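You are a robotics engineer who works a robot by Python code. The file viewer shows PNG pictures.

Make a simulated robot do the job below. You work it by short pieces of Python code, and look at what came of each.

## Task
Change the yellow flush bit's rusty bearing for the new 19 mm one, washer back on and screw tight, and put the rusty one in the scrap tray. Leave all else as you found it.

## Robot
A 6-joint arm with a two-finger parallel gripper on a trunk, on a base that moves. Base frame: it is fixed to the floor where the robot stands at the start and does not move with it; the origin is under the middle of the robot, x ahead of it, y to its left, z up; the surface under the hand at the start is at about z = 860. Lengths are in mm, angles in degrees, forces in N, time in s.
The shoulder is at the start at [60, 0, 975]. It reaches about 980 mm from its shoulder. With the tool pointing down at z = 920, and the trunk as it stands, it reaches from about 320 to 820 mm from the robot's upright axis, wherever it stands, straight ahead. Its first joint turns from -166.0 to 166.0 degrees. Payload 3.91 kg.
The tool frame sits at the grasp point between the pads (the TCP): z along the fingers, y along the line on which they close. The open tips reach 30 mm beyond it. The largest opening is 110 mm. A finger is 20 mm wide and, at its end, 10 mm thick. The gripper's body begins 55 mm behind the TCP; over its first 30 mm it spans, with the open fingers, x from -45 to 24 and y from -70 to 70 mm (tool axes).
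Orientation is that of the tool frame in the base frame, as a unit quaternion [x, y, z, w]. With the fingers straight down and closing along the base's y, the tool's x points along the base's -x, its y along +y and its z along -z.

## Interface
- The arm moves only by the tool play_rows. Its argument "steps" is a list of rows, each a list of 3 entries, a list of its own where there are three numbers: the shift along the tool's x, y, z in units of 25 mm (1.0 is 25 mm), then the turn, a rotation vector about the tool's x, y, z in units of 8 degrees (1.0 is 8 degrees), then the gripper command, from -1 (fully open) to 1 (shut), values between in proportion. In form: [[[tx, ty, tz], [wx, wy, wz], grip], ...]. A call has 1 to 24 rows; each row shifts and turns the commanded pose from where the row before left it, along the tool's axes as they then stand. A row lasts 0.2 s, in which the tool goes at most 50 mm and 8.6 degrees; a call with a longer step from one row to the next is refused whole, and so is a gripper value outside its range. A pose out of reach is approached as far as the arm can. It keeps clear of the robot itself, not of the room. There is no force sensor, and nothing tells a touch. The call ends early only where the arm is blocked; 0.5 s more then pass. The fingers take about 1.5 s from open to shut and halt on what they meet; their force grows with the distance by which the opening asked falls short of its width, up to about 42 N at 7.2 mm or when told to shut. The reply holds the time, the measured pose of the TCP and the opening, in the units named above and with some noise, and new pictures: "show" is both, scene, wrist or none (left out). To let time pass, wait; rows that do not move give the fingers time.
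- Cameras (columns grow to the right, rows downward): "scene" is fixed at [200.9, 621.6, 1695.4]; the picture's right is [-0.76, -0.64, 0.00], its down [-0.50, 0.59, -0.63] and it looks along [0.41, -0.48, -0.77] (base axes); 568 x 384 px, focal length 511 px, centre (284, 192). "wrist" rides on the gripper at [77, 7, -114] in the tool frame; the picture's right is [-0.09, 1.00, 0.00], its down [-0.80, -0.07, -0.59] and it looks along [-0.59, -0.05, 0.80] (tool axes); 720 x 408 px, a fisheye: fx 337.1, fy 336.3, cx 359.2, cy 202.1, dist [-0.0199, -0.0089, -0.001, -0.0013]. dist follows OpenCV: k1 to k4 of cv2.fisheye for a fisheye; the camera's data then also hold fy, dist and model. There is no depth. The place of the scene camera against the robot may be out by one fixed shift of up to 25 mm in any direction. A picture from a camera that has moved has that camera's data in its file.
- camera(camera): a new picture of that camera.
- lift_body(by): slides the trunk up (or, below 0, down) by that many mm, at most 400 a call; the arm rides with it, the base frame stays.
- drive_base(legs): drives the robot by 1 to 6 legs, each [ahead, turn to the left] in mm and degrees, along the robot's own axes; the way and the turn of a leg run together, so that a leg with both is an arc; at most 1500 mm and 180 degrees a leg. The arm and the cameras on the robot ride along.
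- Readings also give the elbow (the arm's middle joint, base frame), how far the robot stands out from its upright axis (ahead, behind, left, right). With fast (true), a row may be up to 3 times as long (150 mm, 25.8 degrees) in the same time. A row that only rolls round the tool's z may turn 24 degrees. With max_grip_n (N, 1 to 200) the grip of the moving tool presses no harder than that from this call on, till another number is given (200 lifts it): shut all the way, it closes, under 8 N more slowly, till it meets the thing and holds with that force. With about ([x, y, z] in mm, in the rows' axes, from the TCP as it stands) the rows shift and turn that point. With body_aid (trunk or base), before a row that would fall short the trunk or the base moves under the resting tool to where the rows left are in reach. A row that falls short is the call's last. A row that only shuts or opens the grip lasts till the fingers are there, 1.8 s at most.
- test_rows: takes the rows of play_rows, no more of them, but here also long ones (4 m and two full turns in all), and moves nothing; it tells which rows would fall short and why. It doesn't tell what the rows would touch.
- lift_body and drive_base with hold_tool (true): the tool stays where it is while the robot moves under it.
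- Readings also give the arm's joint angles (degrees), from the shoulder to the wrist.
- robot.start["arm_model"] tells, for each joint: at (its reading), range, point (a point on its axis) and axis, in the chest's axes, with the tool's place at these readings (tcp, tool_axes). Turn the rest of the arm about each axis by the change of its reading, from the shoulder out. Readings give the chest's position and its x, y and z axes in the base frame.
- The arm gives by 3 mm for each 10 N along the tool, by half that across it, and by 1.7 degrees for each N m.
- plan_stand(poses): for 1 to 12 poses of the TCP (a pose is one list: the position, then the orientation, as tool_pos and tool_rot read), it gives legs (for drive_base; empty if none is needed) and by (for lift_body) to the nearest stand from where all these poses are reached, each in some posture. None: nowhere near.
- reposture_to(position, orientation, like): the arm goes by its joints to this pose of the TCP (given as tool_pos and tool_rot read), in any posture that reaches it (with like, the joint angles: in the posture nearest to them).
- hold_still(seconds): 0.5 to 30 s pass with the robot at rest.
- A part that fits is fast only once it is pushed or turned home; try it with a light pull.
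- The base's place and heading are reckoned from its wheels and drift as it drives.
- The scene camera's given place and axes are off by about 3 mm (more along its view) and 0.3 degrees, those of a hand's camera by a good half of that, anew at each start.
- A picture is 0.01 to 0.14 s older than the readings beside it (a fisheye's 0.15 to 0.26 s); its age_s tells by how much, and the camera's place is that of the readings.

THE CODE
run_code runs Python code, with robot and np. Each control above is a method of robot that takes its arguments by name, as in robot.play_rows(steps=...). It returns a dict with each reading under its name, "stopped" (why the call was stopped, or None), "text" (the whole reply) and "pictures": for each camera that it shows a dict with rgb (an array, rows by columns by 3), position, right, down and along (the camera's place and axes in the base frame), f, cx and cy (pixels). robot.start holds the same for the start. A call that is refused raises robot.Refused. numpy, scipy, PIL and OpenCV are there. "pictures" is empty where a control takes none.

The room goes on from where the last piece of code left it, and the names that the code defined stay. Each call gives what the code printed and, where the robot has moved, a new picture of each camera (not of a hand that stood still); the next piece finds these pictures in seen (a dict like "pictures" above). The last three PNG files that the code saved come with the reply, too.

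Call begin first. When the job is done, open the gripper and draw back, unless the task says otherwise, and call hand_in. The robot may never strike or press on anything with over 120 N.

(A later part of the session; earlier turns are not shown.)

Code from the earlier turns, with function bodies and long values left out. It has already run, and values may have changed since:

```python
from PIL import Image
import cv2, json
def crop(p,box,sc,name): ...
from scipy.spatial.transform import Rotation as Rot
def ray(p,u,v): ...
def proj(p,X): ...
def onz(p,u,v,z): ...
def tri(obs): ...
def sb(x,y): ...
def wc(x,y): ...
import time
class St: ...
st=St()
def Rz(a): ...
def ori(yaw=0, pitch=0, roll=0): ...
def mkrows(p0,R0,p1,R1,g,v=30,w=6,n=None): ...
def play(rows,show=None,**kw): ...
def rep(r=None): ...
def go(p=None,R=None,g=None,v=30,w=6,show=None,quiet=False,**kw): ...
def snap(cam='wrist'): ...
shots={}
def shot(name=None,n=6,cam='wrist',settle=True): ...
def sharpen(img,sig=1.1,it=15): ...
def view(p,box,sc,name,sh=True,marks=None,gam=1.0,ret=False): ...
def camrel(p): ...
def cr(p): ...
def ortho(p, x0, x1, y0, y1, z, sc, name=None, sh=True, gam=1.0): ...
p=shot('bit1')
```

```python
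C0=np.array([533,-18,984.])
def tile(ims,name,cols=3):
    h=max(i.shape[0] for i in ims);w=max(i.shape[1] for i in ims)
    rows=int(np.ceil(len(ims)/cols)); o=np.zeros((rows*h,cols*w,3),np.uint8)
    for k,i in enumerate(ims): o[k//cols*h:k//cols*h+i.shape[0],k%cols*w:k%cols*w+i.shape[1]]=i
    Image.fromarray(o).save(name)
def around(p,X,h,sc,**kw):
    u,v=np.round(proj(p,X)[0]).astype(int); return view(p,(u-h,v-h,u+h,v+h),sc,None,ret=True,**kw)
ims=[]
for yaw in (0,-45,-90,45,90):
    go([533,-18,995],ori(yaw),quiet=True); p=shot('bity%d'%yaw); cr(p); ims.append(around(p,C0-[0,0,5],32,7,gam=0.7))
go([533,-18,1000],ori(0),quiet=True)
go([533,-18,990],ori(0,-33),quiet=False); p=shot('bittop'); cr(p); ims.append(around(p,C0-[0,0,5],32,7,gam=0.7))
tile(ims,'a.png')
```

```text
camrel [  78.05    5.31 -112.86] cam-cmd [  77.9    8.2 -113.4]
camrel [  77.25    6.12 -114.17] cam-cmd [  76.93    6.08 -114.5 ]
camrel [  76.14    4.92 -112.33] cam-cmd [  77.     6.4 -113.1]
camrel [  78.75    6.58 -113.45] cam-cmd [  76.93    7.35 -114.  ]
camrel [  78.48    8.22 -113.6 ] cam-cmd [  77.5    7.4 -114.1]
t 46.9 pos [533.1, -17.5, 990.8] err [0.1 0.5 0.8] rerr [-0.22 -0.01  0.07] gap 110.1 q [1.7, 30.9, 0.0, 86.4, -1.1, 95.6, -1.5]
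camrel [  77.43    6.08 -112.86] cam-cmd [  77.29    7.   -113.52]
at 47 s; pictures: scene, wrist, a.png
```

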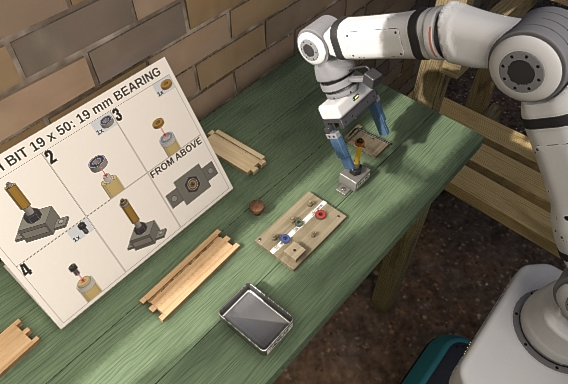

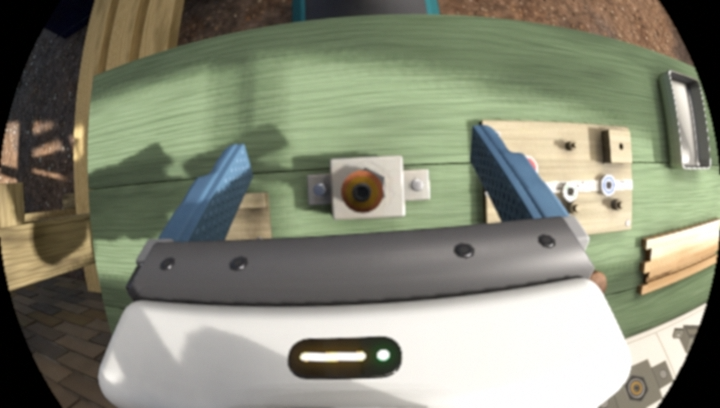

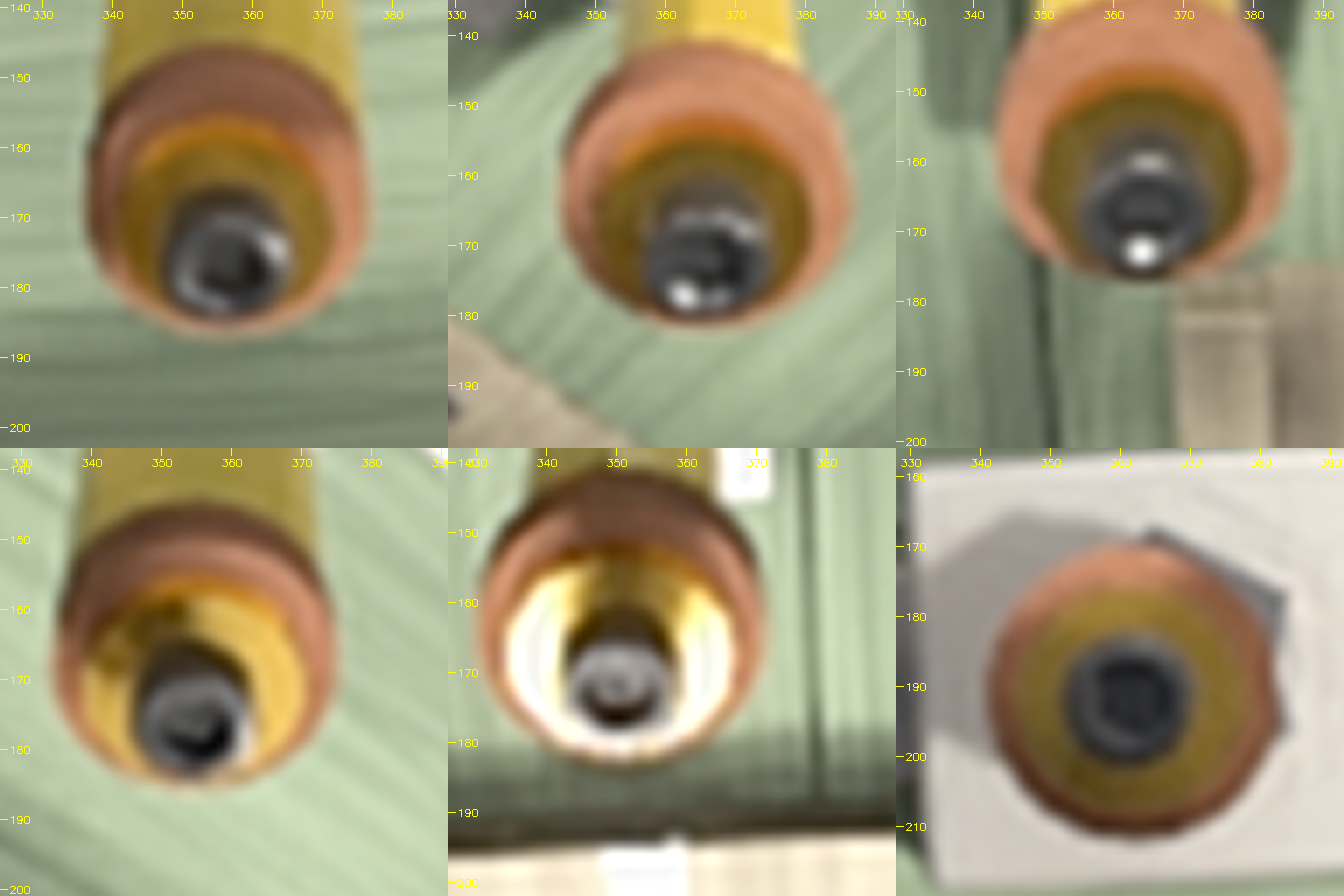

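```python
import os; print(os.cpu_count())
MX0,MX1,MY0,MY1,MS=380,760,-300,340,2.0
ZT=860.
xs=MX0+np.arange(int((MX1-MX0)*MS))/MS; ys=MY0+np.arange(int((MY1-MY0)*MS))/MS
GX,GY=np.meshgrid(xs,ys,indexing='ij'); GP=np.stack([GX.ravel(),GY.ravel(),np.full(GX.size,ZT)],1)
uu,vv=np.meshgrid(np.arange(720),np.arange(408))
def greenmask(p):
    im=cv2.GaussianBlur(p['img'],(0,0),0.8); r,g,b=im[...,0],im[...,1],im[...,2]
    m=(g>r*1.05)&(g>b*1.10)&(g>35)&(g<250)
    m=cv2.morphologyEx(m.astype(np.uint8),cv2.MORPH_CLOSE,np.ones((4,4),np.uint8))
    m&=(np.hypot(uu-359,vv-202)<340).astype(np.uint8)
    m[232:,130:600]=0
    return cv2.erode(m,np.ones((7,7),np.uint8),borderValue=0)
def feat(p,pose=None):
    q=dict(p); q.update(pose or {})
    uv=proj(q,GP).astype(np.float32); U=uv[:,0].reshape(GX.shape);V=uv[:,1].reshape(GX.shape)
    L=np.log(p['img'].mean(2)+4).astype(np.float32)
    o=cv2.remap(L,U,V,cv2.INTER_CUBIC); m=cv2.remap(greenmask(p).astype(np.float32),U,V,cv2.INTER_LINEAR)
    d=GP-q['position']; dist=np.linalg.norm(d,axis=1); res=(dist**2/np.abs(d[:,2])/337).reshape(GX.shape)
    m=((m>0.99)&(res<1.8)).astype(np.float32)
    def nb(s_): return cv2.GaussianBlur(o*m,(0,0),s_*MS)/np.maximum(cv2.GaussianBlur(m,(0,0),s_*MS),1e-3)
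    f=(nb(0.6)-nb(2.2))*m
    m=cv2.erode(m,np.ones((7,7),np.uint8))
    return f,m/res.astype(np.float32)**2
t0=time.time()
f1,w1=feat(shots['bity0']); f2,w2=feat(shots['bity90']); print(time.time()-t0)
def showf(f): return np.clip(128+f*1500,0,255).astype(np.uint8)[::-1,::-1]
Image.fromarray(np.vstack([showf(f1*(w1>0)),showf(f2*(w2>0))])).save('a.png')
```

```text
2
0.9478209018707275
at 47 s; pictures: a.png
```

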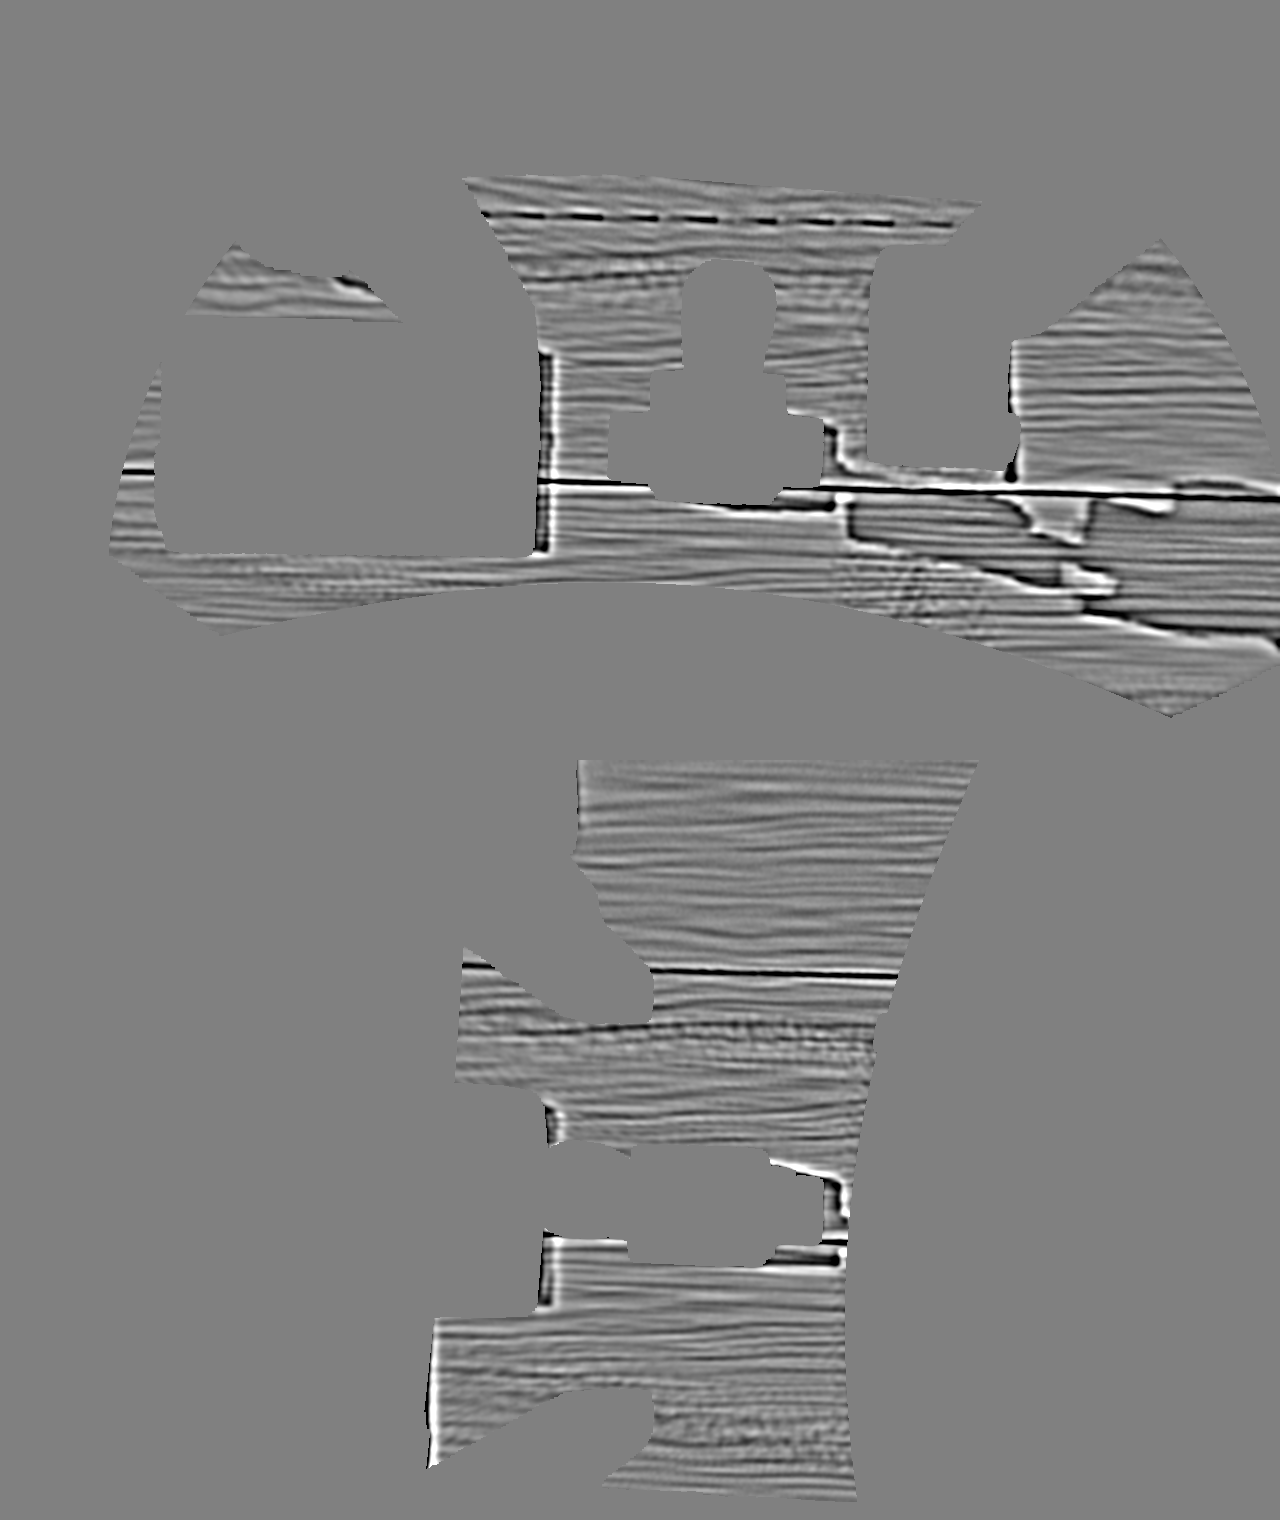

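```python
view(shots['bittop'],(295,140,445,230),7,'a.png')
view(shots['bity-90'],(250,0,470,230),4,'b.png')
view(shots['key0'],(450,80,690,300),4,'c.png')
print(tri([(shots['bit0'],339.3,112),(shots['bit1'],330.5,59),(shots['bittop'],331,159)]))
print(tri([(shots['bit0'],395.7,150.7),(shots['bit1'],392,102),(shots['bittop'],405,215)]))
print(tri([(shots['key0'],410.5,145.5),(shots['key1'],419,43.5),(shots['bit0'],286.7,130)]))
```

```text
(array([512.42, -42.93, 883.67]), [array([ 0. , -0.1]), array([ 0.8, -0.1]), array([-1. ,  0.1])])
(array([556.89,   7.54, 885.16]), [array([0.6, 0.1]), array([ 0.3, -0.2]), array([-1.2,  0.1])])
(array([532.46, -99.09, 868.66]), [array([ 1.5, -0.3]), array([-2.5, -1.5]), array([0.4, 0.9])])
at 47 s; pictures: a.png, b.png, c.png
```

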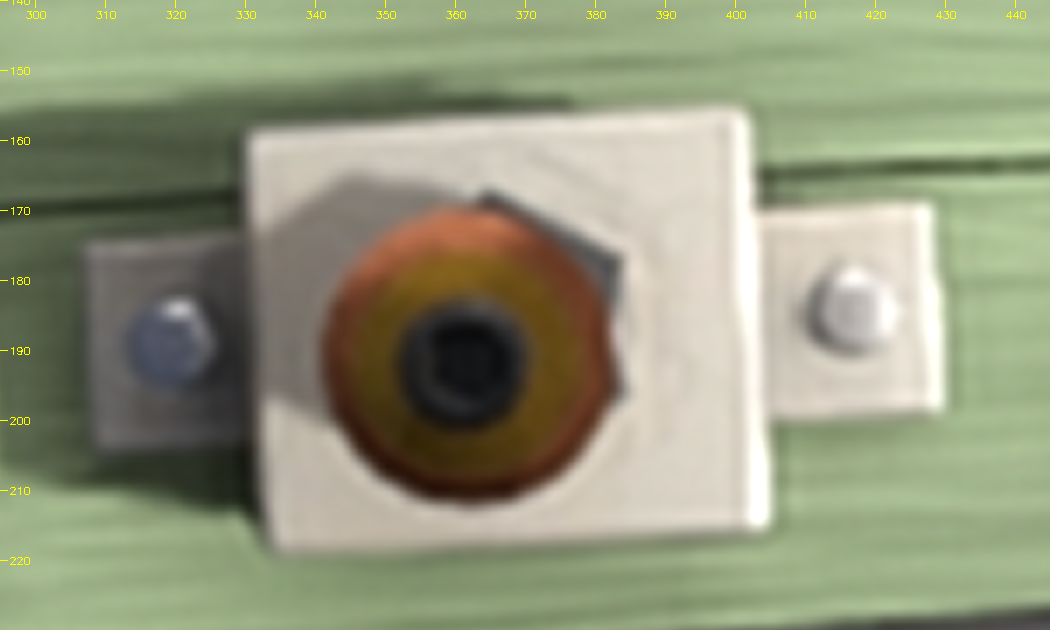

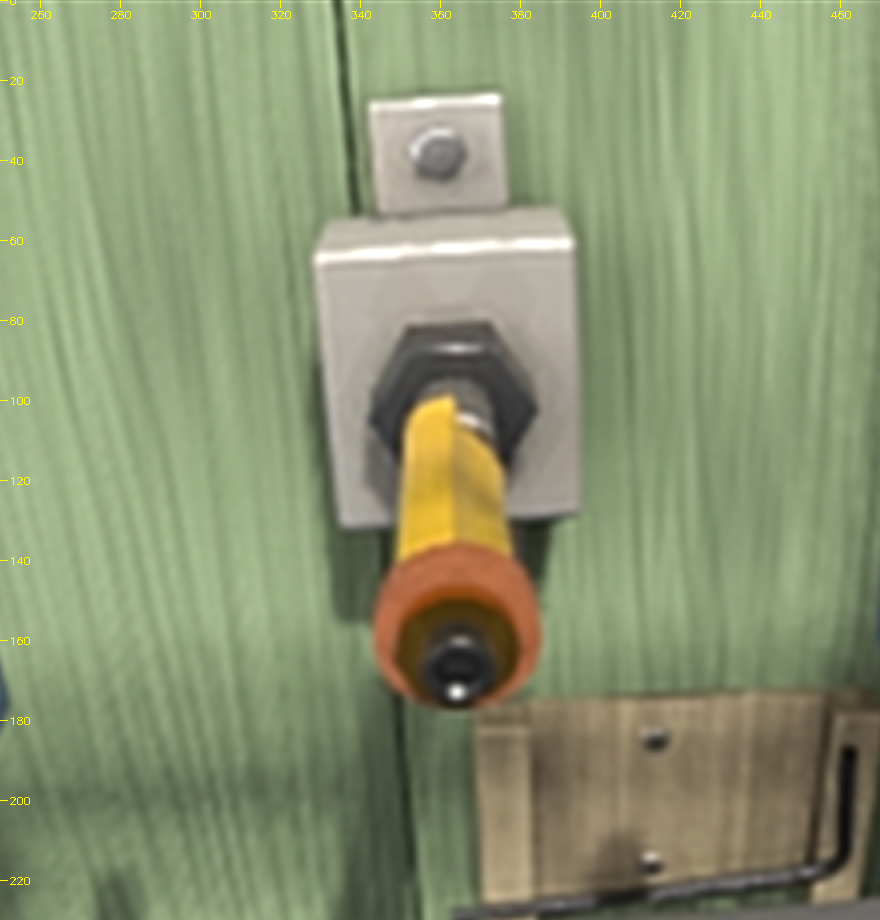

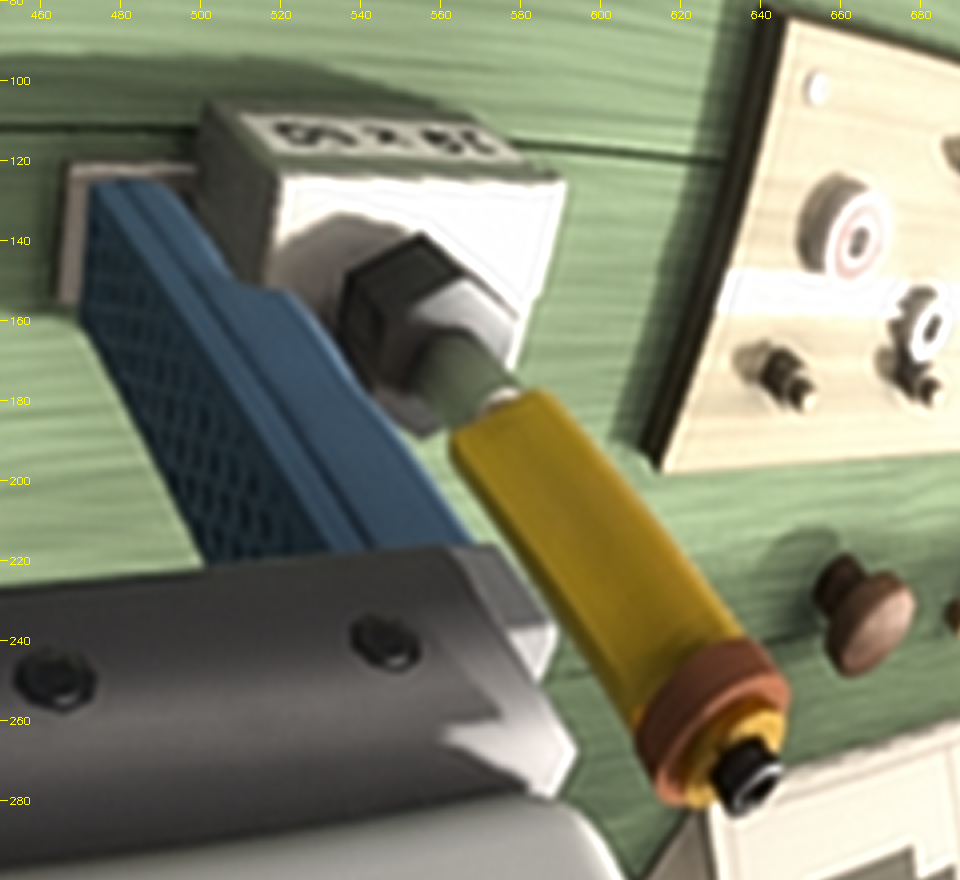

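```python
def ob(n,c,r): 
    u,v=proj(shots[n],[610-r/6,250-c/6,872])[0]; return (shots[n],u,v)
for nm,a in dict(fl=[(80,132),(62,129),(88,137)],bfl=[(115,478),(123,486),(103,489)],bnr=[(303,668),(311,677),(290,680)],hole=[(208,568),(215,579),(194,582)],blue=[(301,374),(295,378),(300,383)],green=[(583,357),(578,358),(586,364)],red=[(849,481),(846,483),(850,489)],pegtop=[(558,583),(562,590),(551,592)]).items():
    print(nm,tri([ob('board%d'%(i+1),*a[i]) for i in range(3)]))
for c,r in [(80,132),(1045,155),(1030,742),(68,720),(78,360),(78,418),(930,378),(930,436)]: print(onz(*ob('board1',c,r),864))
k=shots['key1']
for u,v in [(313.5,49),(419,43.5),(419.5,63.5),(316,70),(328.5,174),(417.5,169),(417.5,184),(331,190)]: print('rest',onz(k,u,v,868))
b=shots['bittop']
for u,v in [(307,174.5),(308.5,204.5),(428,169),(429.5,198.5)]: print('fl',onz(b,u,v,859))
for u,v in [(330.5,159),(401.5,155),(405,215),(333.5,219)]: print('top',onz(b,u,v,884))
print(tri([(shots['bity-90'],342,25),(b,428,169),(shots['bit1'],411.5,60.5)]))
print(tri([(shots['bity-90'],368.5,181.5),(k,419,43.5),(shots['key0'],410.5,145.5)]))
```

```text
fl (array([592.83, 239.72, 864.55]), [array([ 0.9, -1.2]), array([-0.7,  0.5]), array([-0.6,  0.8])])
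bfl (array([526.88, 229.09, 878.65]), [array([ 0.5, -0.5]), array([-0.6, -0.2]), array([-0.6,  0.6])])
bnr (array([496.16, 198.86, 879.  ]), [array([ 0.5, -0.7]), array([-0.6, -0. ]), array([-0.7,  0.7])])
hole (array([511.92, 214.17, 879.24]), [array([ 0.7, -1. ]), array([-0.7,  0.2]), array([-0.8,  0.8])])
blue (array([547.22, 200.34, 871.32]), [array([ 0.7, -1.2]), array([-0.5,  0.4]), array([-0.6,  0.9])])
green (array([550.97, 152.75, 869.99]), [array([ 0.1, -1. ]), array([-0.4,  0. ]), array([-0.4,  1. ])])
red (array([529.54, 108.37, 871.21]), [array([ 0., -1.]), array([-0.3, -0. ]), array([-0.5,  1.2])])
pegtop (array([510.86, 157.56, 875.99]), [array([ 0.2, -0.8]), array([-0.3,  0.1]), array([-0.4,  0.7])])
[594.3  239.35 864.  ]
[590.29  71.48 864.  ]
[488.19  74.08 864.  ]
[492.02 241.44 864.  ]
[554.64 239.7  864.  ]
[544.55 239.7  864.  ]
[551.5   91.49 864.  ]
[541.41  91.49 864.  ]
rest [ 532.04 -153.88  868.  ]
rest [533.46 -97.68 868.  ]
rest [544.91 -97.78 868.  ]
rest [ 544.15 -154.1   868.  ]
rest [ 611.57 -155.93  868.  ]
rest [612.67 -99.62 868.  ]
rest [624.1  -99.53 868.  ]
rest [ 623.92 -156.    868.  ]
fl [521.49 -65.86 859.  ]
fl [545.89 -66.55 859.  ]
fl [524.16  31.6  859.  ]
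fl [547.89  31.22 859.  ]
top [512.4  -42.52 884.  ]
top [513.33   9.03 884.  ]
top [556.98   8.54 884.  ]
top [556.32 -43.68 884.  ]
(array([524.2 ,  31.81, 855.63]), [array([1.5, 1.6]), array([-0.4,  0.2]), array([ 1.7, -1.1])])
(array([533.24, -98.41, 866.61]), [array([1. , 0.5]), array([-1.8, -0.7]), array([ 2.2, -0.7])])
at 47 s; pictures: none, as the robot has not moved
```

```python
from scipy.ndimage import map_coordinates
O2=np.array([533.,-18.])
def toloc(x,y,yaw=-1.3):
    c,s_=np.cos(np.radians(yaw)),np.sin(np.radians(yaw)); d=np.array([x,y])-O2; return np.array([c*d[0]+s_*d[1],-s_*d[0]+c*d[1]])
G={'yaw':-1.3}
def addrect(n,a,b,z):
    a=toloc(*a);b=toloc(*b)
    G.update({n+'x0':min(a[0],b[0]),n+'x1':max(a[0],b[0]),n+'y0':min(a[1],b[1]),n+'y1':max(a[1],b[1]),n+'z':z})
addrect('B',(593,239.7),(488,75),864); addrect('K',(527,229.5),(496,198.8),879)
addrect('H',(512.4,-42.8),(557,8),884); addrect('F',(521.7,-66.5),(548,31.8),857)
addrect('R',(532,-154.3),(545,-97.8),867); addrect('S',(611.8,-156.2),(624.5,-99.5),867)
addrect('L',(554.4,239.7),(541.4,91.5),864)
for n,x,y,z,r_ in [('blue',547.2,200.3,871,8.0),('red',529.5,108.4,871,10),('hole',511.9,214.2,879,3.1),('rust',533,-18,977,9.5)]:
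    a=toloc(x,y); G.update({n+'x':a[0],n+'y':a[1],n+'z':z,n+'r':r_})
del G['Lz'],G['Ly0'],G['Ly1'],G['Sz'],G['holez']
GK=list(G); 
def model(G):
    P=[];T=[];N=[]
    def seg(n,a,b,z,step=4,m=3):
        a=np.array(a);b=np.array(b);L=SEGL.setdefault(n+str(len(N)),np.linalg.norm(b-a));k=max(2,int((L-2*m)/step)+1)
        t=np.linspace(m/L,1-m/L,k)[:,None]; P.append(np.c_[a+(b-a)*t,np.full(k,z)]); T.append(np.tile(np.r_[(b-a)/L,0],(k,1))); N.append([n]*k)
    def rect(n,z,step):
        x0,x1,y0,y1=[G[n+k] for k in('x0','x1','y0','y1')]
        seg(n,(x0,y0),(x1,y0),z,step);seg(n,(x1,y0),(x1,y1),z,step);seg(n,(x1,y1),(x0,y1),z,step);seg(n,(x0,y1),(x0,y0),z,step)
    def circ(n,z,k):
        a=np.arange(k)*2*np.pi/k; P.append(np.c_[G[n+'x']+G[n+'r']*np.cos(a),G[n+'y']+G[n+'r']*np.sin(a),np.full(k,z)]);T.append(np.c_[-np.sin(a),np.cos(a),0*a]);N.append([n]*k)
    rect('B',G['Bz'],6);rect('K',G['Kz'],4);rect('H',G['Hz'],4);rect('F',G['Fz'],4);rect('R',G['Rz'],4);rect('S',G['Rz'],4)
    seg('L',(G['Lx0'],G['By0']),(G['Lx0'],G['By1']),G['Bz'],6);seg('L',(G['Lx1'],G['By0']),(G['Lx1'],G['By1']),G['Bz'],6)
    circ('blue',G['bluez'],12);circ('red',G['redz'],14);circ('hole',G['Kz'],8);circ('rust',G['rustz'],32)
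    P=np.vstack(P);T=np.vstack(T);R=Rz(G['yaw'])
    return R.apply(P)+np.r_[O2,0],R.apply(T),np.array(sum(N,[]))
SEGL={}
def campose(p):
    M=np.c_[p['right'],p['down'],p['along']]; U,_,Vt=np.linalg.svd(M); return np.array(p['position'],float),Rot.from_matrix(U@Vt)
def withpose(p,c,R):
    q=dict(p); M=R.as_matrix(); q.update(position=c,right=M[:,0],down=M[:,1],along=M[:,2]); return q
def pert(c,R,d): return c+R.apply(d[:3]),R*Rot.from_rotvec(d[3:],degrees=True)
def gripmask(p):
    m=np.hypot(uu-359,vv-202)>345
    m=m.astype(np.uint8)
    cv2.fillPoly(m,[np.array([[140,236],[360,226],[585,210],[640,360],[620,408],[95,408],[95,360]])],1)
    im=cv2.GaussianBlur(p['img'],(0,0),1); bl=((im[...,2]>im[...,0]*1.2)&(im[...,2]>im[...,1]*1.03)&(vv>100)).astype(np.uint8)
    n,lab,stt,_=cv2.connectedComponentsWithStats(bl)
    for i in range(1,n):
        if stt[i,4]>1200: m|=cv2.dilate((lab==i).astype(np.uint8),np.ones((13,13),np.uint8))
    return m>0
def visible(q,P,N,G,skip=()):
    c=q['position']; ok=~np.isin(N,list(skip))
    Ri=Rz(-G['yaw']); Pl=Ri.apply(P-np.r_[O2,0]); cl=Ri.apply(c-np.r_[O2,0])
    def at(z): t=((z-Pl[:,2])/(cl[2]-Pl[:,2])); return Pl+(cl-Pl)*t[:,None],t>0.002
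    for z in np.arange(886,988,4.):
        X,f=at(z); ok&=~(f&(np.hypot(X[:,0]-G['rustx'],X[:,1]-G['rusty'])<(17 if z<900 else 12 if z<980 else 6))&((N!='rust')|(z>980)))
    for n,zs in(('H',np.arange(858,885,2.)),('K',np.arange(865,880,2.))):
        for z in zs:
            X,f=at(z); ok&=~(f&(X[:,0]>G[n+'x0']-2)&(X[:,0]<G[n+'x1']+2)&(X[:,1]>G[n+'y0']-2)&(X[:,1]<G[n+'y1']+2)&(N!=n)&(N!='hole'))
    # the rusty ring: only its far half is a clean outline
    m=N=='rust'; rad=Pl[:,:2]-[G['rustx'],G['rusty']]; ok&=~(m&((rad*(cl[:2]-Pl[:,:2])).sum(1)>-9.5*8))
    return ok
def measure(p,q,P,T,ok,rng=3.5,thr=5):
    uv=proj(q,P); t=proj(q,P+T*0.5)-uv; t/=np.linalg.norm(t,axis=1)[:,None]; n=np.c_[-t[:,1],t[:,0]]
    if 'gm' not in p: p['gm']=gripmask(p)
    ok=ok&(uv[:,0]>6)&(uv[:,0]<713)&(uv[:,1]>6)&(uv[:,1]<401)
    ui=np.clip(uv.astype(int),0,[719,407]); ok&=~p['gm'][ui[:,1],ui[:,0]]
    idx=np.where(ok)[0]; ss=np.arange(-8,8.01,0.25); out=[]
    if len(idx)==0: return np.zeros((0,6))
    C=uv[idx,None,None,:]+n[idx,None,None,:]*ss[None,:,None,None]+t[idx,None,None,:]*np.array([-1,0,1.])[None,None,:,None]
    pr=cv2.remap(p['img'].astype(np.float32),C[...,0].reshape(len(idx),-1).astype(np.float32),C[...,1].reshape(len(idx),-1).astype(np.float32),cv2.INTER_CUBIC).reshape(len(idx),len(ss),3,3).mean(2)
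    from scipy.ndimage import gaussian_filter1d
    gr=np.linalg.norm(gaussian_filter1d(pr,2.0,axis=1,order=1),axis=2)*4
    for k,i in enumerate(idx):
        g=gr[k]; pk=np.where((g[1:-1]>g[:-2])&(g[1:-1]>=g[2:]))[0]+1
        c=[j for j in pk if abs(ss[j])<=rng and g[j]>thr]
        if not c: continue
        j=max(c,key=lambda j:g[j]*np.exp(-ss[j]**2/(2*(rng*0.7)**2)))
        oth=max([g[m] for m in pk if m!=j and abs(ss[m]-ss[j])<4.2]+[0])/g[j]
        d=ss[j]+0.25*0.5*(g[j-1]-g[j+1])/(g[j-1]-2*g[j]+g[j+1])
        sig=0.2+0.8*min(oth,1.5)+2/g[j]
        out.append([i,*(uv[i]+n[i]*d),*n[i],sig])
    return np.array(out).reshape(-1,6)
def eres(q,P,M): return ((proj(q,P[M[:,0].astype(int)])-M[:,1:3])*M[:,3:5]).sum(1)/M[:,5]
def BA(names,G,HE,D,iters=(5,5,4,3,2.5,2,2,2),sp=1.0,sr=0.1):
    for rng in iters:
        P,T,N=model(G); nG=len(GK); nP=nG+6+6*len(names)
        Pd=[model({**G,k:G[k]+0.01})[0] for k in GK]
        A=np.zeros((nP,nP));b=np.zeros(nP);allr=[]
        for i,nm in enumerate(names):
            p=shots[nm]; c0,R0=campose(p); d=D.setdefault(nm,np.zeros(6))
            mk=lambda dd: withpose(p,*pert(c0,R0,dd))
            q=mk(HE+d); M=measure(p,q,P,T,visible(q,P,N,G,p.get('skip',())),rng); p['M']=M; p['q']=None
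            r=eres(q,P,M); J=np.zeros((len(r),nP))
            for j in range(nG): J[:,j]=(eres(q,Pd[j],M)-r)/0.01
            for j in range(6):
                e=np.zeros(6);e[j]=0.01; J[:,nG+j]=J[:,nG+6+6*i+j]=(eres(mk(HE+d+e),P,M)-r)/0.01
            w=0.3/(1+(r/(rng*0.7))**2)
            A+=J.T@(J*w[:,None]); b+=J.T@(r*w); allr.append(r*M[:,5])
            sl=slice(nG+6+6*i,nG+12+6*i); W=1/np.array([sp]*3+[sr]*3)**2; A[sl,sl]+=np.diag(W); b[sl]+=W*d
        W=1/np.array([2]*3+[.25]*3)**2; A[nG:nG+6,nG:nG+6]+=np.diag(W); b[nG:nG+6]+=W*HE
        A+=np.eye(nP)*1e-3; x=-np.linalg.solve(A,b)
        for j,k in enumerate(GK): G[k]+=x[j]
        HE+=x[nG:nG+6]
        for i,nm in enumerate(names): D[nm]=D[nm]+x[nG+6+6*i:nG+12+6*i]
        a=np.concatenate(allr); print(rng,len(a),'med',round(np.median(abs(a)),3),'HE',HE)
    return np.sqrt(np.diag(np.linalg.inv(A)))
HE=np.zeros(6);D={};names=list(shots)
t0=time.time(); sd=BA(names,G,HE,D); print(time.time()-t0)
print({k:round(v,2) for k,v in G.items()}); print('sdHE',sd[len(GK):len(GK)+6])
for nm in names: print(nm.ljust(8),D[nm],len(shots[nm]['M']))
```

```text
5 3870 med 1.045 HE [ 0.2   0.11  1.17 -0.01  0.02  0.11]
5 3895 med 0.39 HE [ 0.53  0.03  1.48 -0.09 -0.02  0.09]
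4 3898 med 0.266 HE [ 0.51  0.35  1.56 -0.06 -0.    0.1 ]
3 3891 med 0.237 HE [ 0.49  0.79  1.63 -0.    0.02  0.11]
2.5 3870 med 0.22 HE [0.37 1.06 1.53 0.03 0.04 0.12]
2 3835 med 0.208 HE [0.31 1.24 1.35 0.04 0.05 0.12]
2 3832 med 0.202 HE [0.31 1.33 1.32 0.05 0.05 0.12]
2 3828 med 0.196 HE [0.34 1.35 1.26 0.04 0.05 0.11]
6.3259007930755615
{'yaw': np.float64(-1.42), 'Bx0': np.float64(-46.92), 'Bx1': np.float64(52.46), 'By0': np.float64(93.56), 'By1': np.float64(258.03), 'Bz': np.float64(868.05), 'Kx0': np.float64(-41.04), 'Kx1': np.float64(-11.62), 'Ky0': np.float64(215.95), 'Ky1': np.float64(246.1), 'Kz': np.float64(882.02), 'Hx0': np.float64(-18.82), 'Hx1': np.float64(23.96), 'Hy0': np.float64(-24.67), 'Hy1': np.float64(26.62), 'Hz': np.float64(888.16), 'Fx0': np.float64(-9.17), 'Fx1': np.float64(14.59), 'Fy0': np.float64(-47.14), 'Fy1': np.float64(48.85), 'Fz': np.float64(862.9), 'Rx0': np.float64(2.74), 'Rx1': np.float64(14.37), 'Ry0': np.float64(-133.79), 'Ry1': np.float64(-81.01), 'Rz': np.float64(870.39), 'Sx0': np.float64(80.55), 'Sx1': np.float64(92.59), 'Sy0': np.float64(-137.53), 'Sy1': np.float64(-81.21), 'Lx0': np.float64(4.05), 'Lx1': np.float64(14.23), 'bluex': np.float64(8.97), 'bluey': np.float64(218.22), 'bluez': np.float64(872.62), 'bluer': np.float64(8.67), 'redx': np.float64(-6.09), 'redy': np.float64(127.3), 'redz': np.float64(872.79), 'redr': np.float64(9.69), 'holex': np.float64(-26.04), 'holey': np.float64(231.05), 'holer': np.float64(2.65), 'rustx': np.float64(2.73), 'rusty': np.float64(0.55), 'rustz': np.float64(976.6), 'rustr': np.float64(9.19)}
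sdHE [0.46 0.88 1.16 0.06 0.07 0.09]
bit0     [ 0.42  0.59 -0.19  0.    0.02 -0.1 ] 299
key0     [-0.74 -0.41  1.03 -0.06  0.02  0.07] 180
key1     [ 1.12 -0.48 -0.91  0.14  0.08  0.1 ] 117
s1       [-0.37 -0.59 -0.81  0.05 -0.11 -0.09] 313
s2       [ 0.27  0.5  -0.33 -0.05 -0.01  0.03] 320
board0   [-0.56  0.58 -0.16 -0.04 -0.02  0.03] 282
board1   [ 0.24 -0.26 -0.38  0.03 -0.05 -0.03] 285
board2   [-0.37 -0.41  0.32 -0.   -0.02  0.04] 177
board3   [-0.92  0.26  1.01 -0.02 -0.01  0.07] 207
s3       [ 0.13 -0.47 -0.23  0.01 -0.02 -0.05] 319
bit1     [ 0.47  0.26 -0.61  0.03  0.02  0.02] 316
bity0    [ 0.23  0.47  0.43 -0.04  0.03  0.01] 291
bity-45  [-0.38 -0.5   0.75  0.    0.01  0.  ] 122
bity-90  [ 0.75  0.65  0.27 -0.06  0.06  0.02] 107
bity45   [ 0.16 -0.22 -0.04 -0.    0.02  0.  ] 176
bity90   [-0.25  0.66 -0.35 -0.01  0.08 -0.05] 105
bittop   [-0.12 -0.28  0.5   0.01 -0.08 -0.07] 212
at 47 s; pictures: none, as the robot has not moved
```

```python
def best(nm):
    p=shots[nm]; return withpose(p,*pert(*campose(p),HE+D[nm]))
rel=[]
for nm in names:
    q=best(nm); c,R=campose(q); Ri=q['tR'].inv(); rel.append((Ri.apply(c-q['tp']),Ri*R))
mR=Rot.concatenate([r[1] for r in rel]).mean(); mp=np.mean([r[0] for r in rel],0); print(mp,mR.as_matrix().T)
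for nm,r in zip(names,rel): print(nm.ljust(8),r[0]-mp,(r[1]*mR.inv()).as_rotvec(degrees=True),'  rep:',camrel(shots[nm])[0]-np.mean([camrel(shots[k])[0] for k in names],0))
P,T,N=model(G)
for nm,f,box,sc in(('bit1','a.png',(210,10,610,180),3),('bity0','b.png',(190,0,690,230),2.5)):
    q=best(nm); view(q,box,sc,f,marks=proj(q,P[q['M'][:,0].astype(int)]))
```

```text
[  75.15    7.09 -113.47] [[-0.09  1.   -0.  ]
 [-0.8  -0.07 -0.59]
 [-0.59 -0.05  0.8 ]]
bit0     [-0.41 -0.23  0.68] [ 0.05  0.1  -0.  ]   rep: [-0.04 -0.61  1.18]
key0     [-0.62  0.13  0.05] [-0.01 -0.04 -0.05]   rep: [-0.44  0.89 -1.02]
key1     [-0.49  2.09 -1.88] [-0.23  0.11  0.  ]   rep: [-1.34  0.89 -1.42]
s1       [ 0.47 -1.09 -0.42] [0.06 0.04 0.03]   rep: [-0.54 -0.81 -0.12]
s2       [-0.74  0.14 -0.68] [-0.    0.03  0.01]   rep: [-0.54 -0.11 -0.12]
board0   [0.37 0.6  0.21] [ 0.02 -0.    0.01]   rep: [0.66 1.19 0.68]
board1   [-0.19  0.57 -0.97] [ 0.11 -0.06  0.02]   rep: [-0.64  0.29 -0.82]
board2   [-0.27 -0.03  0.42] [ 0.02  0.07 -0.14]   rep: [-0.47  0.33 -0.09]
board3   [-0.06  0.08  0.29] [-0.05  0.    0.07]   rep: [ 0.63  1.07 -0.37]
s3       [-0.25  0.22 -0.98] [-0.02  0.06  0.01]   rep: [-0.78  0.05 -1.07]
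bit1     [-0.26  1.51 -0.3 ] [0.23 0.1  0.07]   rep: [-0.4   1.03  0.34]
bity0    [ 0.39 -1.42  0.9 ] [0.07 0.05 0.06]   rep: [ 1.02 -1.59  0.82]
bity-45  [ 0.23 -1.17  0.41] [-0.04 -0.08  0.01]   rep: [ 0.21 -0.79 -0.49]
bity-90  [-1.61 -1.31  1.18] [-0.14 -0.17  0.03]   rep: [-0.89 -1.99  1.35]
bity45   [ 1.92 -0.16  0.32] [ 0.02 -0.13 -0.02]   rep: [ 1.71 -0.33  0.23]
bity90   [ 1.17  1.03 -0.59] [-0.04  0.11 -0.03]   rep: [1.44 1.31 0.08]
bittop   [ 0.36 -0.95  1.38] [-0.06 -0.2  -0.07]   rep: [ 0.4  -0.83  0.82]
at 47 s; pictures: a.png, b.png
```

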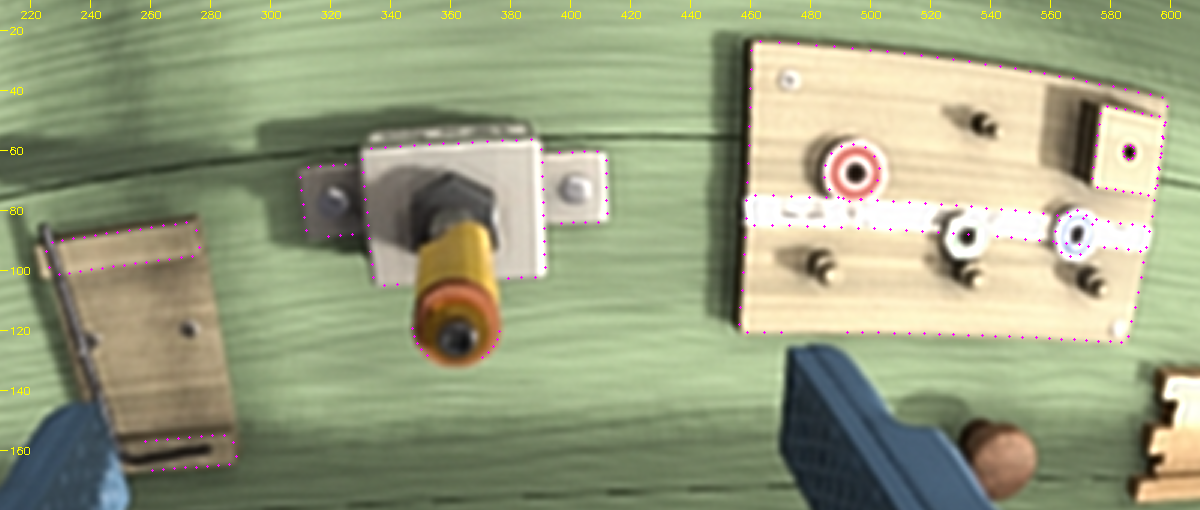

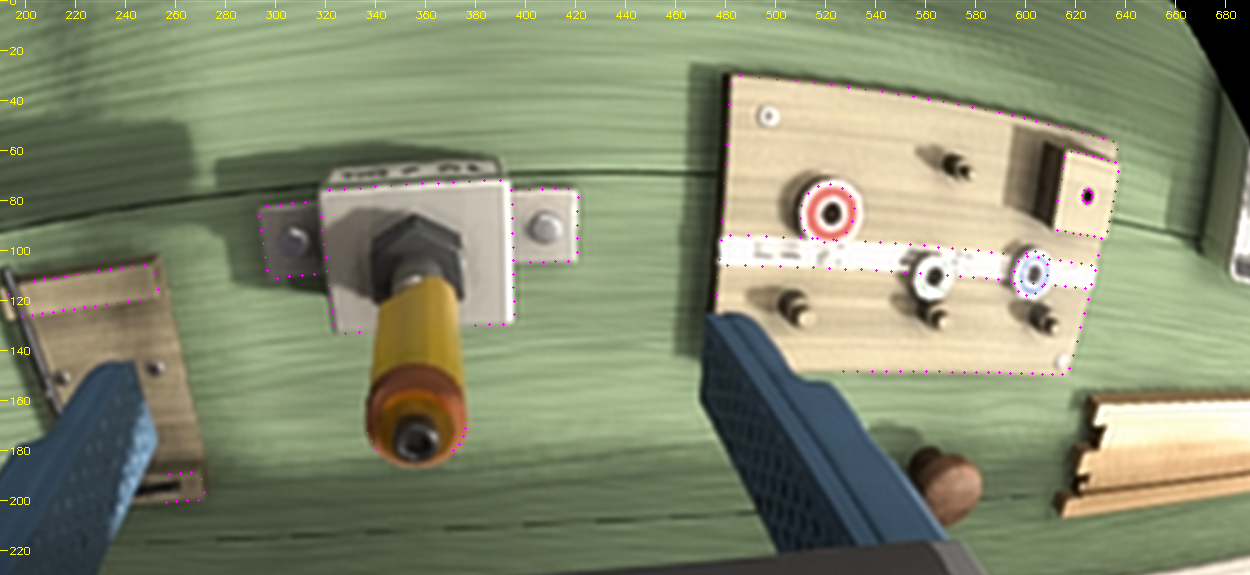

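```python
import copy
G2=dict(G);HE2=HE.copy();D2={}
sd=BA(names,G2,HE2,D2,iters=(2.5,2,2,2),sp=0.05,sr=0.01)
print({k:round(float(v),2) for k,v in G2.items()}); print(sd[len(GK):len(GK)+6])
_shot=shot
def shot(name=None,n=4,cam='wrist',settle=True):
    p=_shot(name,n,cam,settle); p['cp']=st.p.copy(); p['cR']=st.R; return p
R=ori(0,-37); cam=np.array([535.7,-17.5,984+125.])
go(cam-R.apply(mp),R); p=shot('top1'); print(p['position'])
cam[2]=984+105
go(cam-R.apply(mp),R); 
tops=[]
base=st.p.copy()
for d in [(0,0,0),(0.5,0,0),(1,0,0),(1,.5,0),(1,1,0),(.5,1,0),(0,1,0),(0,.5,0),(0,0,0),(0,-.5,0),(0,-1,0)]:
    go(base+d,quiet=True); p=shot(); tops.append(p); print(d,p['position'],p['tp'],p['along'].round(4))
shots['top2']=tops[0]
Image.fromarray(around(tops[0],[535.7,-17.5,984],35,12,gam=0.55)).save('a.png')
```

```text
2.5 3841 med 0.64 HE [0.02 1.11 1.62 0.03 0.1  0.09]
2 3816 med 0.447 HE [-0.24  1.12  1.64  0.03  0.14  0.08]
2 3810 med 0.41 HE [-0.44  1.15  1.61  0.03  0.17  0.07]
2 3807 med 0.399 HE [-0.58  1.18  1.59  0.03  0.2   0.06]
{'yaw': -1.28, 'Bx0': -46.44, 'Bx1': 52.89, 'By0': 93.31, 'By1': 257.89, 'Bz': 867.66, 'Kx0': -40.59, 'Kx1': -11.25, 'Ky0': 215.75, 'Ky1': 245.65, 'Kz': 882.19, 'Hx0': -18.59, 'Hx1': 24.25, 'Hy0': -24.85, 'Hy1': 26.46, 'Hz': 887.7, 'Fx0': -9.0, 'Fx1': 14.77, 'Fy0': -47.36, 'Fy1': 48.83, 'Fz': 862.89, 'Rx0': 3.28, 'Rx1': 14.94, 'Ry0': -135.79, 'Ry1': -81.36, 'Rz': 869.13, 'Sx0': 81.37, 'Sx1': 93.32, 'Sy0': -137.84, 'Sy1': -81.79, 'Lx0': 4.32, 'Lx1': 14.7, 'bluex': 9.05, 'bluey': 217.59, 'bluez': 873.6, 'bluer': 8.67, 'redx': -5.59, 'redy': 127.08, 'redz': 872.89, 'redr': 9.69, 'holex': -25.76, 'holey': 230.69, 'holer': 2.59, 'rustx': 3.02, 'rusty': -0.02, 'rustz': 975.92, 'rustr': 9.13}
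[0.1  0.15 0.15 0.02 0.02 0.01]
t 48.0 pos [526.7, -23.9, 974.4] err [-0.73  0.69  1.25] rerr [-0.11  0.09  0.04] gap 110.1 q [2.3, 33.3, 0.0, 86.4, -1.6, 97.3, -2.1]
[ 535.4  -18.1 1110.9]
t 49.1 pos [527.3, -25.3, 952.9] err [-0.13 -0.71 -0.25] rerr [-0.11  0.09  0.04] gap 110.1 q [2.3, 34.6, 0.0, 87.6, -1.6, 94.8, -2.0]
(0, 0, 0) [ 534.3  -17.4 1092.1] [527.6 -25.3 953. ] [-0.01 -0.05 -1.  ]
(0.5, 0, 0) [ 534.3  -17.4 1092.1] [527.6 -25.3 953. ] [-0.01 -0.05 -1.  ]
(1, 0, 0) [ 535.9  -18.  1090.4] [528. -25. 954.] [-0.01 -0.06 -1.  ]
(1, 0.5, 0) [ 535.9  -18.  1090.4] [528. -25. 954.] [-0.01 -0.06 -1.  ]
(1, 1, 0) [ 535.5  -16.5 1090.7] [528.4 -23.7 952.6] [-0.01 -0.05 -1.  ]
(0.5, 1, 0) [ 535.5  -16.5 1090.7] [528.4 -23.7 952.6] [-0.01 -0.05 -1.  ]
(0, 1, 0) [ 534.2  -17.4 1090.2] [528.7 -23.8 952.7] [-0.01 -0.06 -1.  ]
(0, 0.5, 0) [ 534.2  -17.4 1090.2] [528.7 -23.8 952.7] [-0.01 -0.06 -1.  ]
(0, 0, 0) [ 534.5  -18.3 1089.6] [526.9 -25.3 952.4] [-0.01 -0.06 -1.  ]
(0, -0.5, 0) [ 534.4  -18.3 1089.7] [526.9 -25.3 952.4] [-0.01 -0.06 -1.  ]
(0, -1, 0) [ 534.5  -18.3 1089.6] [526.9 -25.3 952.4] [-0.01 -0.06 -1.  ]
at 59 s; pictures: scene, wrist, a.png
```

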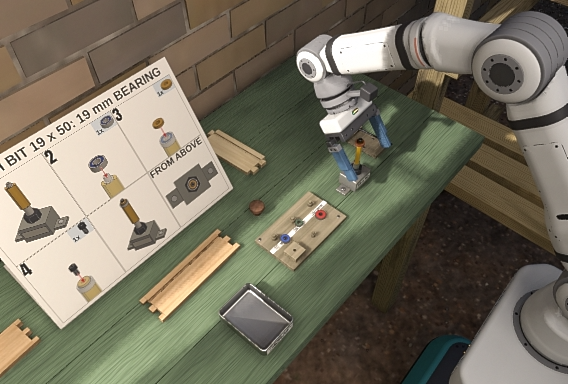

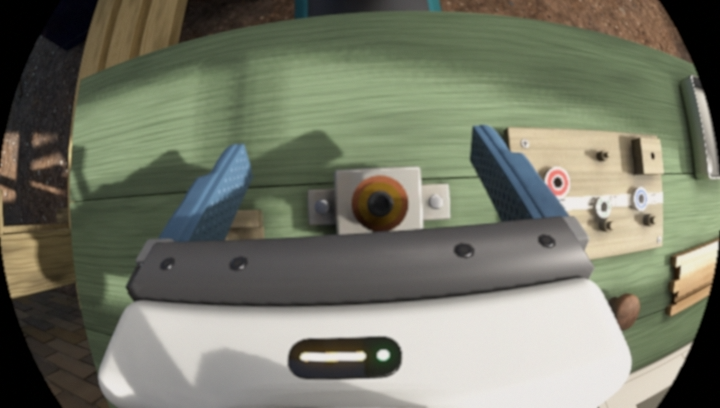

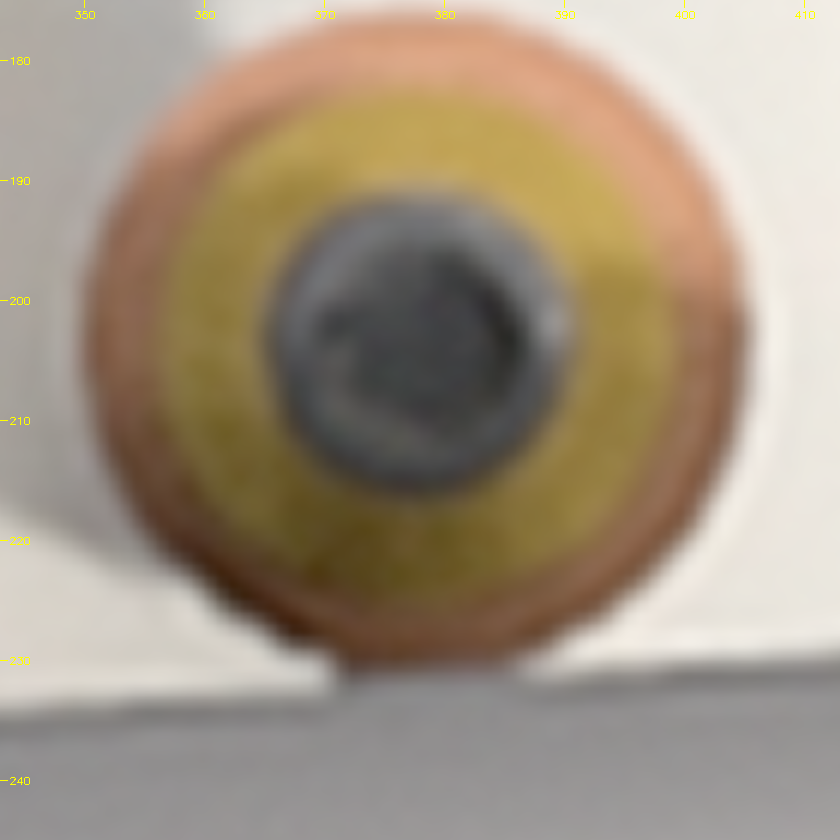

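```python
def track(a,b,box):
    x0,y0,x1,y1=box
    A=a['img'].mean(2).astype(np.float32);B=b['img'].mean(2).astype(np.float32)
    T=A[y0:y1,x0:x1]; m=14
    S=B[max(y0-m,0):y1+m,max(x0-m,0):x1+m]; rr=cv2.matchTemplate(S,T,cv2.TM_CCOEFF_NORMED); _,_,_,l=cv2.minMaxLoc(rr)
    W=np.array([[1,0,l[0]+max(x0-m,0)],[0,1,l[1]+max(y0-m,0)]],np.float32)
    cc,W=cv2.findTransformECC(T,B,W,cv2.MOTION_TRANSLATION,(3,100,1e-6),None,1)
    return W[:,2]-[x0,y0]
for p in tops:
    d=track(tops[0],p,(360,186,396,222)); d2=track(tops[0],p,(515,135,655,195))
    print(p['cp']-tops[0]['cp'],'screw px',d,'-> mm x,y',np.array([-d[1],-d[0]])*108/337,' board px',d2)
```

```text
[0. 0. 0.] screw px [0. 0.] -> mm x,y [-0. -0.]  board px [0. 0.]
[0.5 0.  0. ] screw px [-0.03 -0.03] -> mm x,y [0.01 0.01]  board px [-0.05  0.02]
[1. 0. 0.] screw px [ 2.35 -2.54] -> mm x,y [ 0.82 -0.75]  board px [ 0.61 -0.95]
[1.  0.5 0. ] screw px [ 2.38 -2.59] -> mm x,y [ 0.83 -0.76]  board px [ 0.6  -0.97]
[1. 1. 0.] screw px [-0.14 -1.44] -> mm x,y [0.46 0.04]  board px [ 0.42 -0.65]
[0.5 1.  0. ] screw px [-0.15 -1.42] -> mm x,y [0.45 0.05]  board px [ 0.42 -0.6 ]
[0. 1. 0.] screw px [-2.36  0.33] -> mm x,y [-0.11  0.76]  board px [ 0.03 -0.15]
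[0.  0.5 0. ] screw px [-2.33  0.37] -> mm x,y [-0.12  0.75]  board px [ 0.04 -0.14]
[0. 0. 0.] screw px [ 2.14 -0.33] -> mm x,y [ 0.11 -0.69]  board px [ 1.4  -0.13]
[ 0.  -0.5  0. ] screw px [ 2.08 -0.34] -> mm x,y [ 0.11 -0.67]  board px [ 1.31 -0.14]
[ 0. -1.  0.] screw px [ 2.04 -0.33] -> mm x,y [ 0.11 -0.65]  board px [ 1.33 -0.13]
at 59 s; pictures: none, as the robot has not moved
```

```python
sd=BA(names,G,HE,D,iters=(2,2,2,2),sp=0.6,sr=0.06)
rel=[]
for nm in names:
    q=best(nm); c,R=campose(q); Ri=q['tR'].inv(); rel.append((Ri.apply(c-q['tp']),Ri*R))
mR=Rot.concatenate([r[1] for r in rel]).mean(); mp=np.mean([r[0] for r in rel],0); print(mp)
SKIP=set()
def localize(p,iters=(4,3,2,2,2),sp=0.7,sr=0.07,skip=None):
    P,T,N=model(G); c0,R0=campose(p); d=np.zeros(6); mk=lambda dd: withpose(p,*pert(c0,R0,HE+dd))
    if 'gm' not in p: p['gm']=gripmask(p)
    ok=visible(mk(d),P,N,G,SKIP if skip is None else skip)
    W=1/np.array([sp]*3+[sr]*3)**2
    for rng in iters:
        q=mk(d); M=measure(p,q,P,T,ok,rng)
        if len(M)<5: A=np.diag(W); r=np.zeros(1); break
        r=eres(q,P,M); J=np.stack([(eres(mk(d+0.01*e),P,M)-r)/0.01 for e in np.eye(6)],1)
        w=0.3/(1+(r/(rng*0.7))**2); A=J.T@(J*w[:,None])+np.diag(W); d=d-np.linalg.solve(A,J.T@(r*w)+W*d)
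    q=mk(d); c,R=campose(q); q['TR']=R*mR.inv(); q['TP']=c-q['TR'].apply(mp); q['d']=d; q['nM']=len(M); q['sdl']=np.sqrt(np.diag(np.linalg.inv(A))); q['M']=M
    return q
def look(name=None,n=3,pr=True,**kw):
    q=localize(shot(None,n),**kw)
    if name: L[name]=q
    if pr: print('true-cmd',q['TP']-q['cp'],(q['TR']*q['cR'].inv()).as_rotvec(degrees=True),'read-cmd',q['tp']-q['cp'],'n',q['nM'],'gap',q['gap'])
    return q
L={}
for p in tops[::2]:
    q=localize(p); print(p['cp']-tops[0]['cp'],q['TP']-q['cp'],(q['TR']*q['cR'].inv()).as_rotvec(degrees=True),q['d'])
tops2=[]
for d in [(0,0,3),(0,0,0),(0,0,3),(0,0,0),(0,0,3),(0,0,0),(0,0,1.5),(0,0,3)]:
    go(base+d,quiet=True); tops2.append(look())
for by in (2,0.5,0.5,-1,-2):
    r=robot.lift_body(by=by); st.p[2]+=by; print(by,r['chest position'],end=' '); tops2.append(look())
go(base+[0,0,6],quiet=True); tops2.append(look())
```

```text
2 3834 med 0.194 HE [0.4  1.36 1.3  0.03 0.04 0.1 ]
2 3838 med 0.2 HE [0.45 1.37 1.28 0.03 0.04 0.09]
2 3839 med 0.2 HE [0.44 1.35 1.28 0.03 0.04 0.09]
2 3837 med 0.199 HE [0.45 1.34 1.27 0.02 0.03 0.09]
[  75.16    7.2  -113.46]
[0. 0. 0.] [ 0.59 -0.42 -0.05] [-0.15  0.09  0.1 ] [-0.16  0.86  1.89 -0.03 -0.05 -0.01]
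[1. 0. 0.] [ 0.46 -1.16 -0.17] [-0.17  0.08  0.12] [-0.39  0.09  0.33 -0.03  0.01  0.03]
[1. 1. 0.] [ 0.11 -1.32 -0.69] [-0.2   0.04  0.13] [-0.95  0.09  1.17  0.06 -0.11  0.02]
[0. 1. 0.] [ 0.57 -0.64 -1.05] [-0.17  0.01  0.13] [ 0.61  0.68  0.94  0.05 -0.02  0.01]
[0. 0. 0.] [ 0.65 -1.05 -1.36] [-0.16  0.11  0.1 ] [ 0.05  0.74  0.68 -0.05  0.03  0.04]
[ 0. -1.  0.] [ 0.65 -0.   -1.4 ] [-0.16  0.11  0.1 ] [ 0.1   0.72  0.72 -0.05  0.04  0.03]
true-cmd [ 0.82 -1.06 -1.5 ] [-0.16  0.08  0.11] read-cmd [ 0.07  0.29 -0.95] n 216 gap 110.1
true-cmd [ 0.95 -0.95 -0.96] [-0.14  0.05  0.11] read-cmd [ 1.07 -0.11 -0.05] n 228 gap 110.1
true-cmd [ 1.12 -0.96 -1.27] [-0.13  0.05  0.1 ] read-cmd [-0.23 -0.71 -0.75] n 223 gap 110.1
true-cmd [ 0.78 -0.21 -1.15] [-0.14  0.09  0.11] read-cmd [ 1.57  0.19 -0.65] n 224 gap 110.1
true-cmd [ 0.91 -0.2  -1.36] [-0.14  0.03  0.12] read-cmd [0.47 0.89 0.35] n 224 gap 110.1
true-cmd [ 1.1  -0.11 -0.6 ] [-0.19  0.1   0.1 ] read-cmd [ 0.27  0.89 -0.55] n 214 gap 110.1
true-cmd [ 0.01 -0.06 -0.65] [-0.16  0.07  0.11] read-cmd [-0.33  1.09  0.55] n 219 gap 110.1
true-cmd [ 0.42  0.05 -0.4 ] [-0.22  0.12  0.1 ] read-cmd [-0.83  1.19  0.35] n 216 gap 110.1
2 [-0.7, 0.5, 973.8] true-cmd [ 0.54  0.09 -0.86] [-0.18  0.08  0.12] read-cmd [ 0.57  0.69 -0.05] n 223 gap 110.1
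0.5 [-0.6, 0.5, 973.8] true-cmd [ 0.74  0.13 -0.4 ] [-0.23  0.07  0.12] read-cmd [0.47 0.59 1.05] n 214 gap 110.1
0.5 [0.8, 0.2, 977.8] true-cmd [ 0.7   0.1  -0.93] [-0.22  0.06  0.11] read-cmd [0.47 0.59 0.45] n 217 gap 110.1
-1 [0.8, 0.2, 977.8] true-cmd [0.71 0.08 0.06] [-0.22  0.06  0.1 ] read-cmd [0.47 0.59 1.55] n 217 gap 110.1
-2 [0.8, 0.2, 977.8] true-cmd [ 0.91  0.04 -0.83] [-0.2  0.1  0.1] read-cmd [-0.13  0.39 -1.95] n 214 gap 110.1
true-cmd [ 1.16 -0.01 -0.55] [-0.15  0.04  0.11] read-cmd [ 1.07  1.29 -0.65] n 219 gap 110.1
at 73 s; pictures: scene, wrist
```

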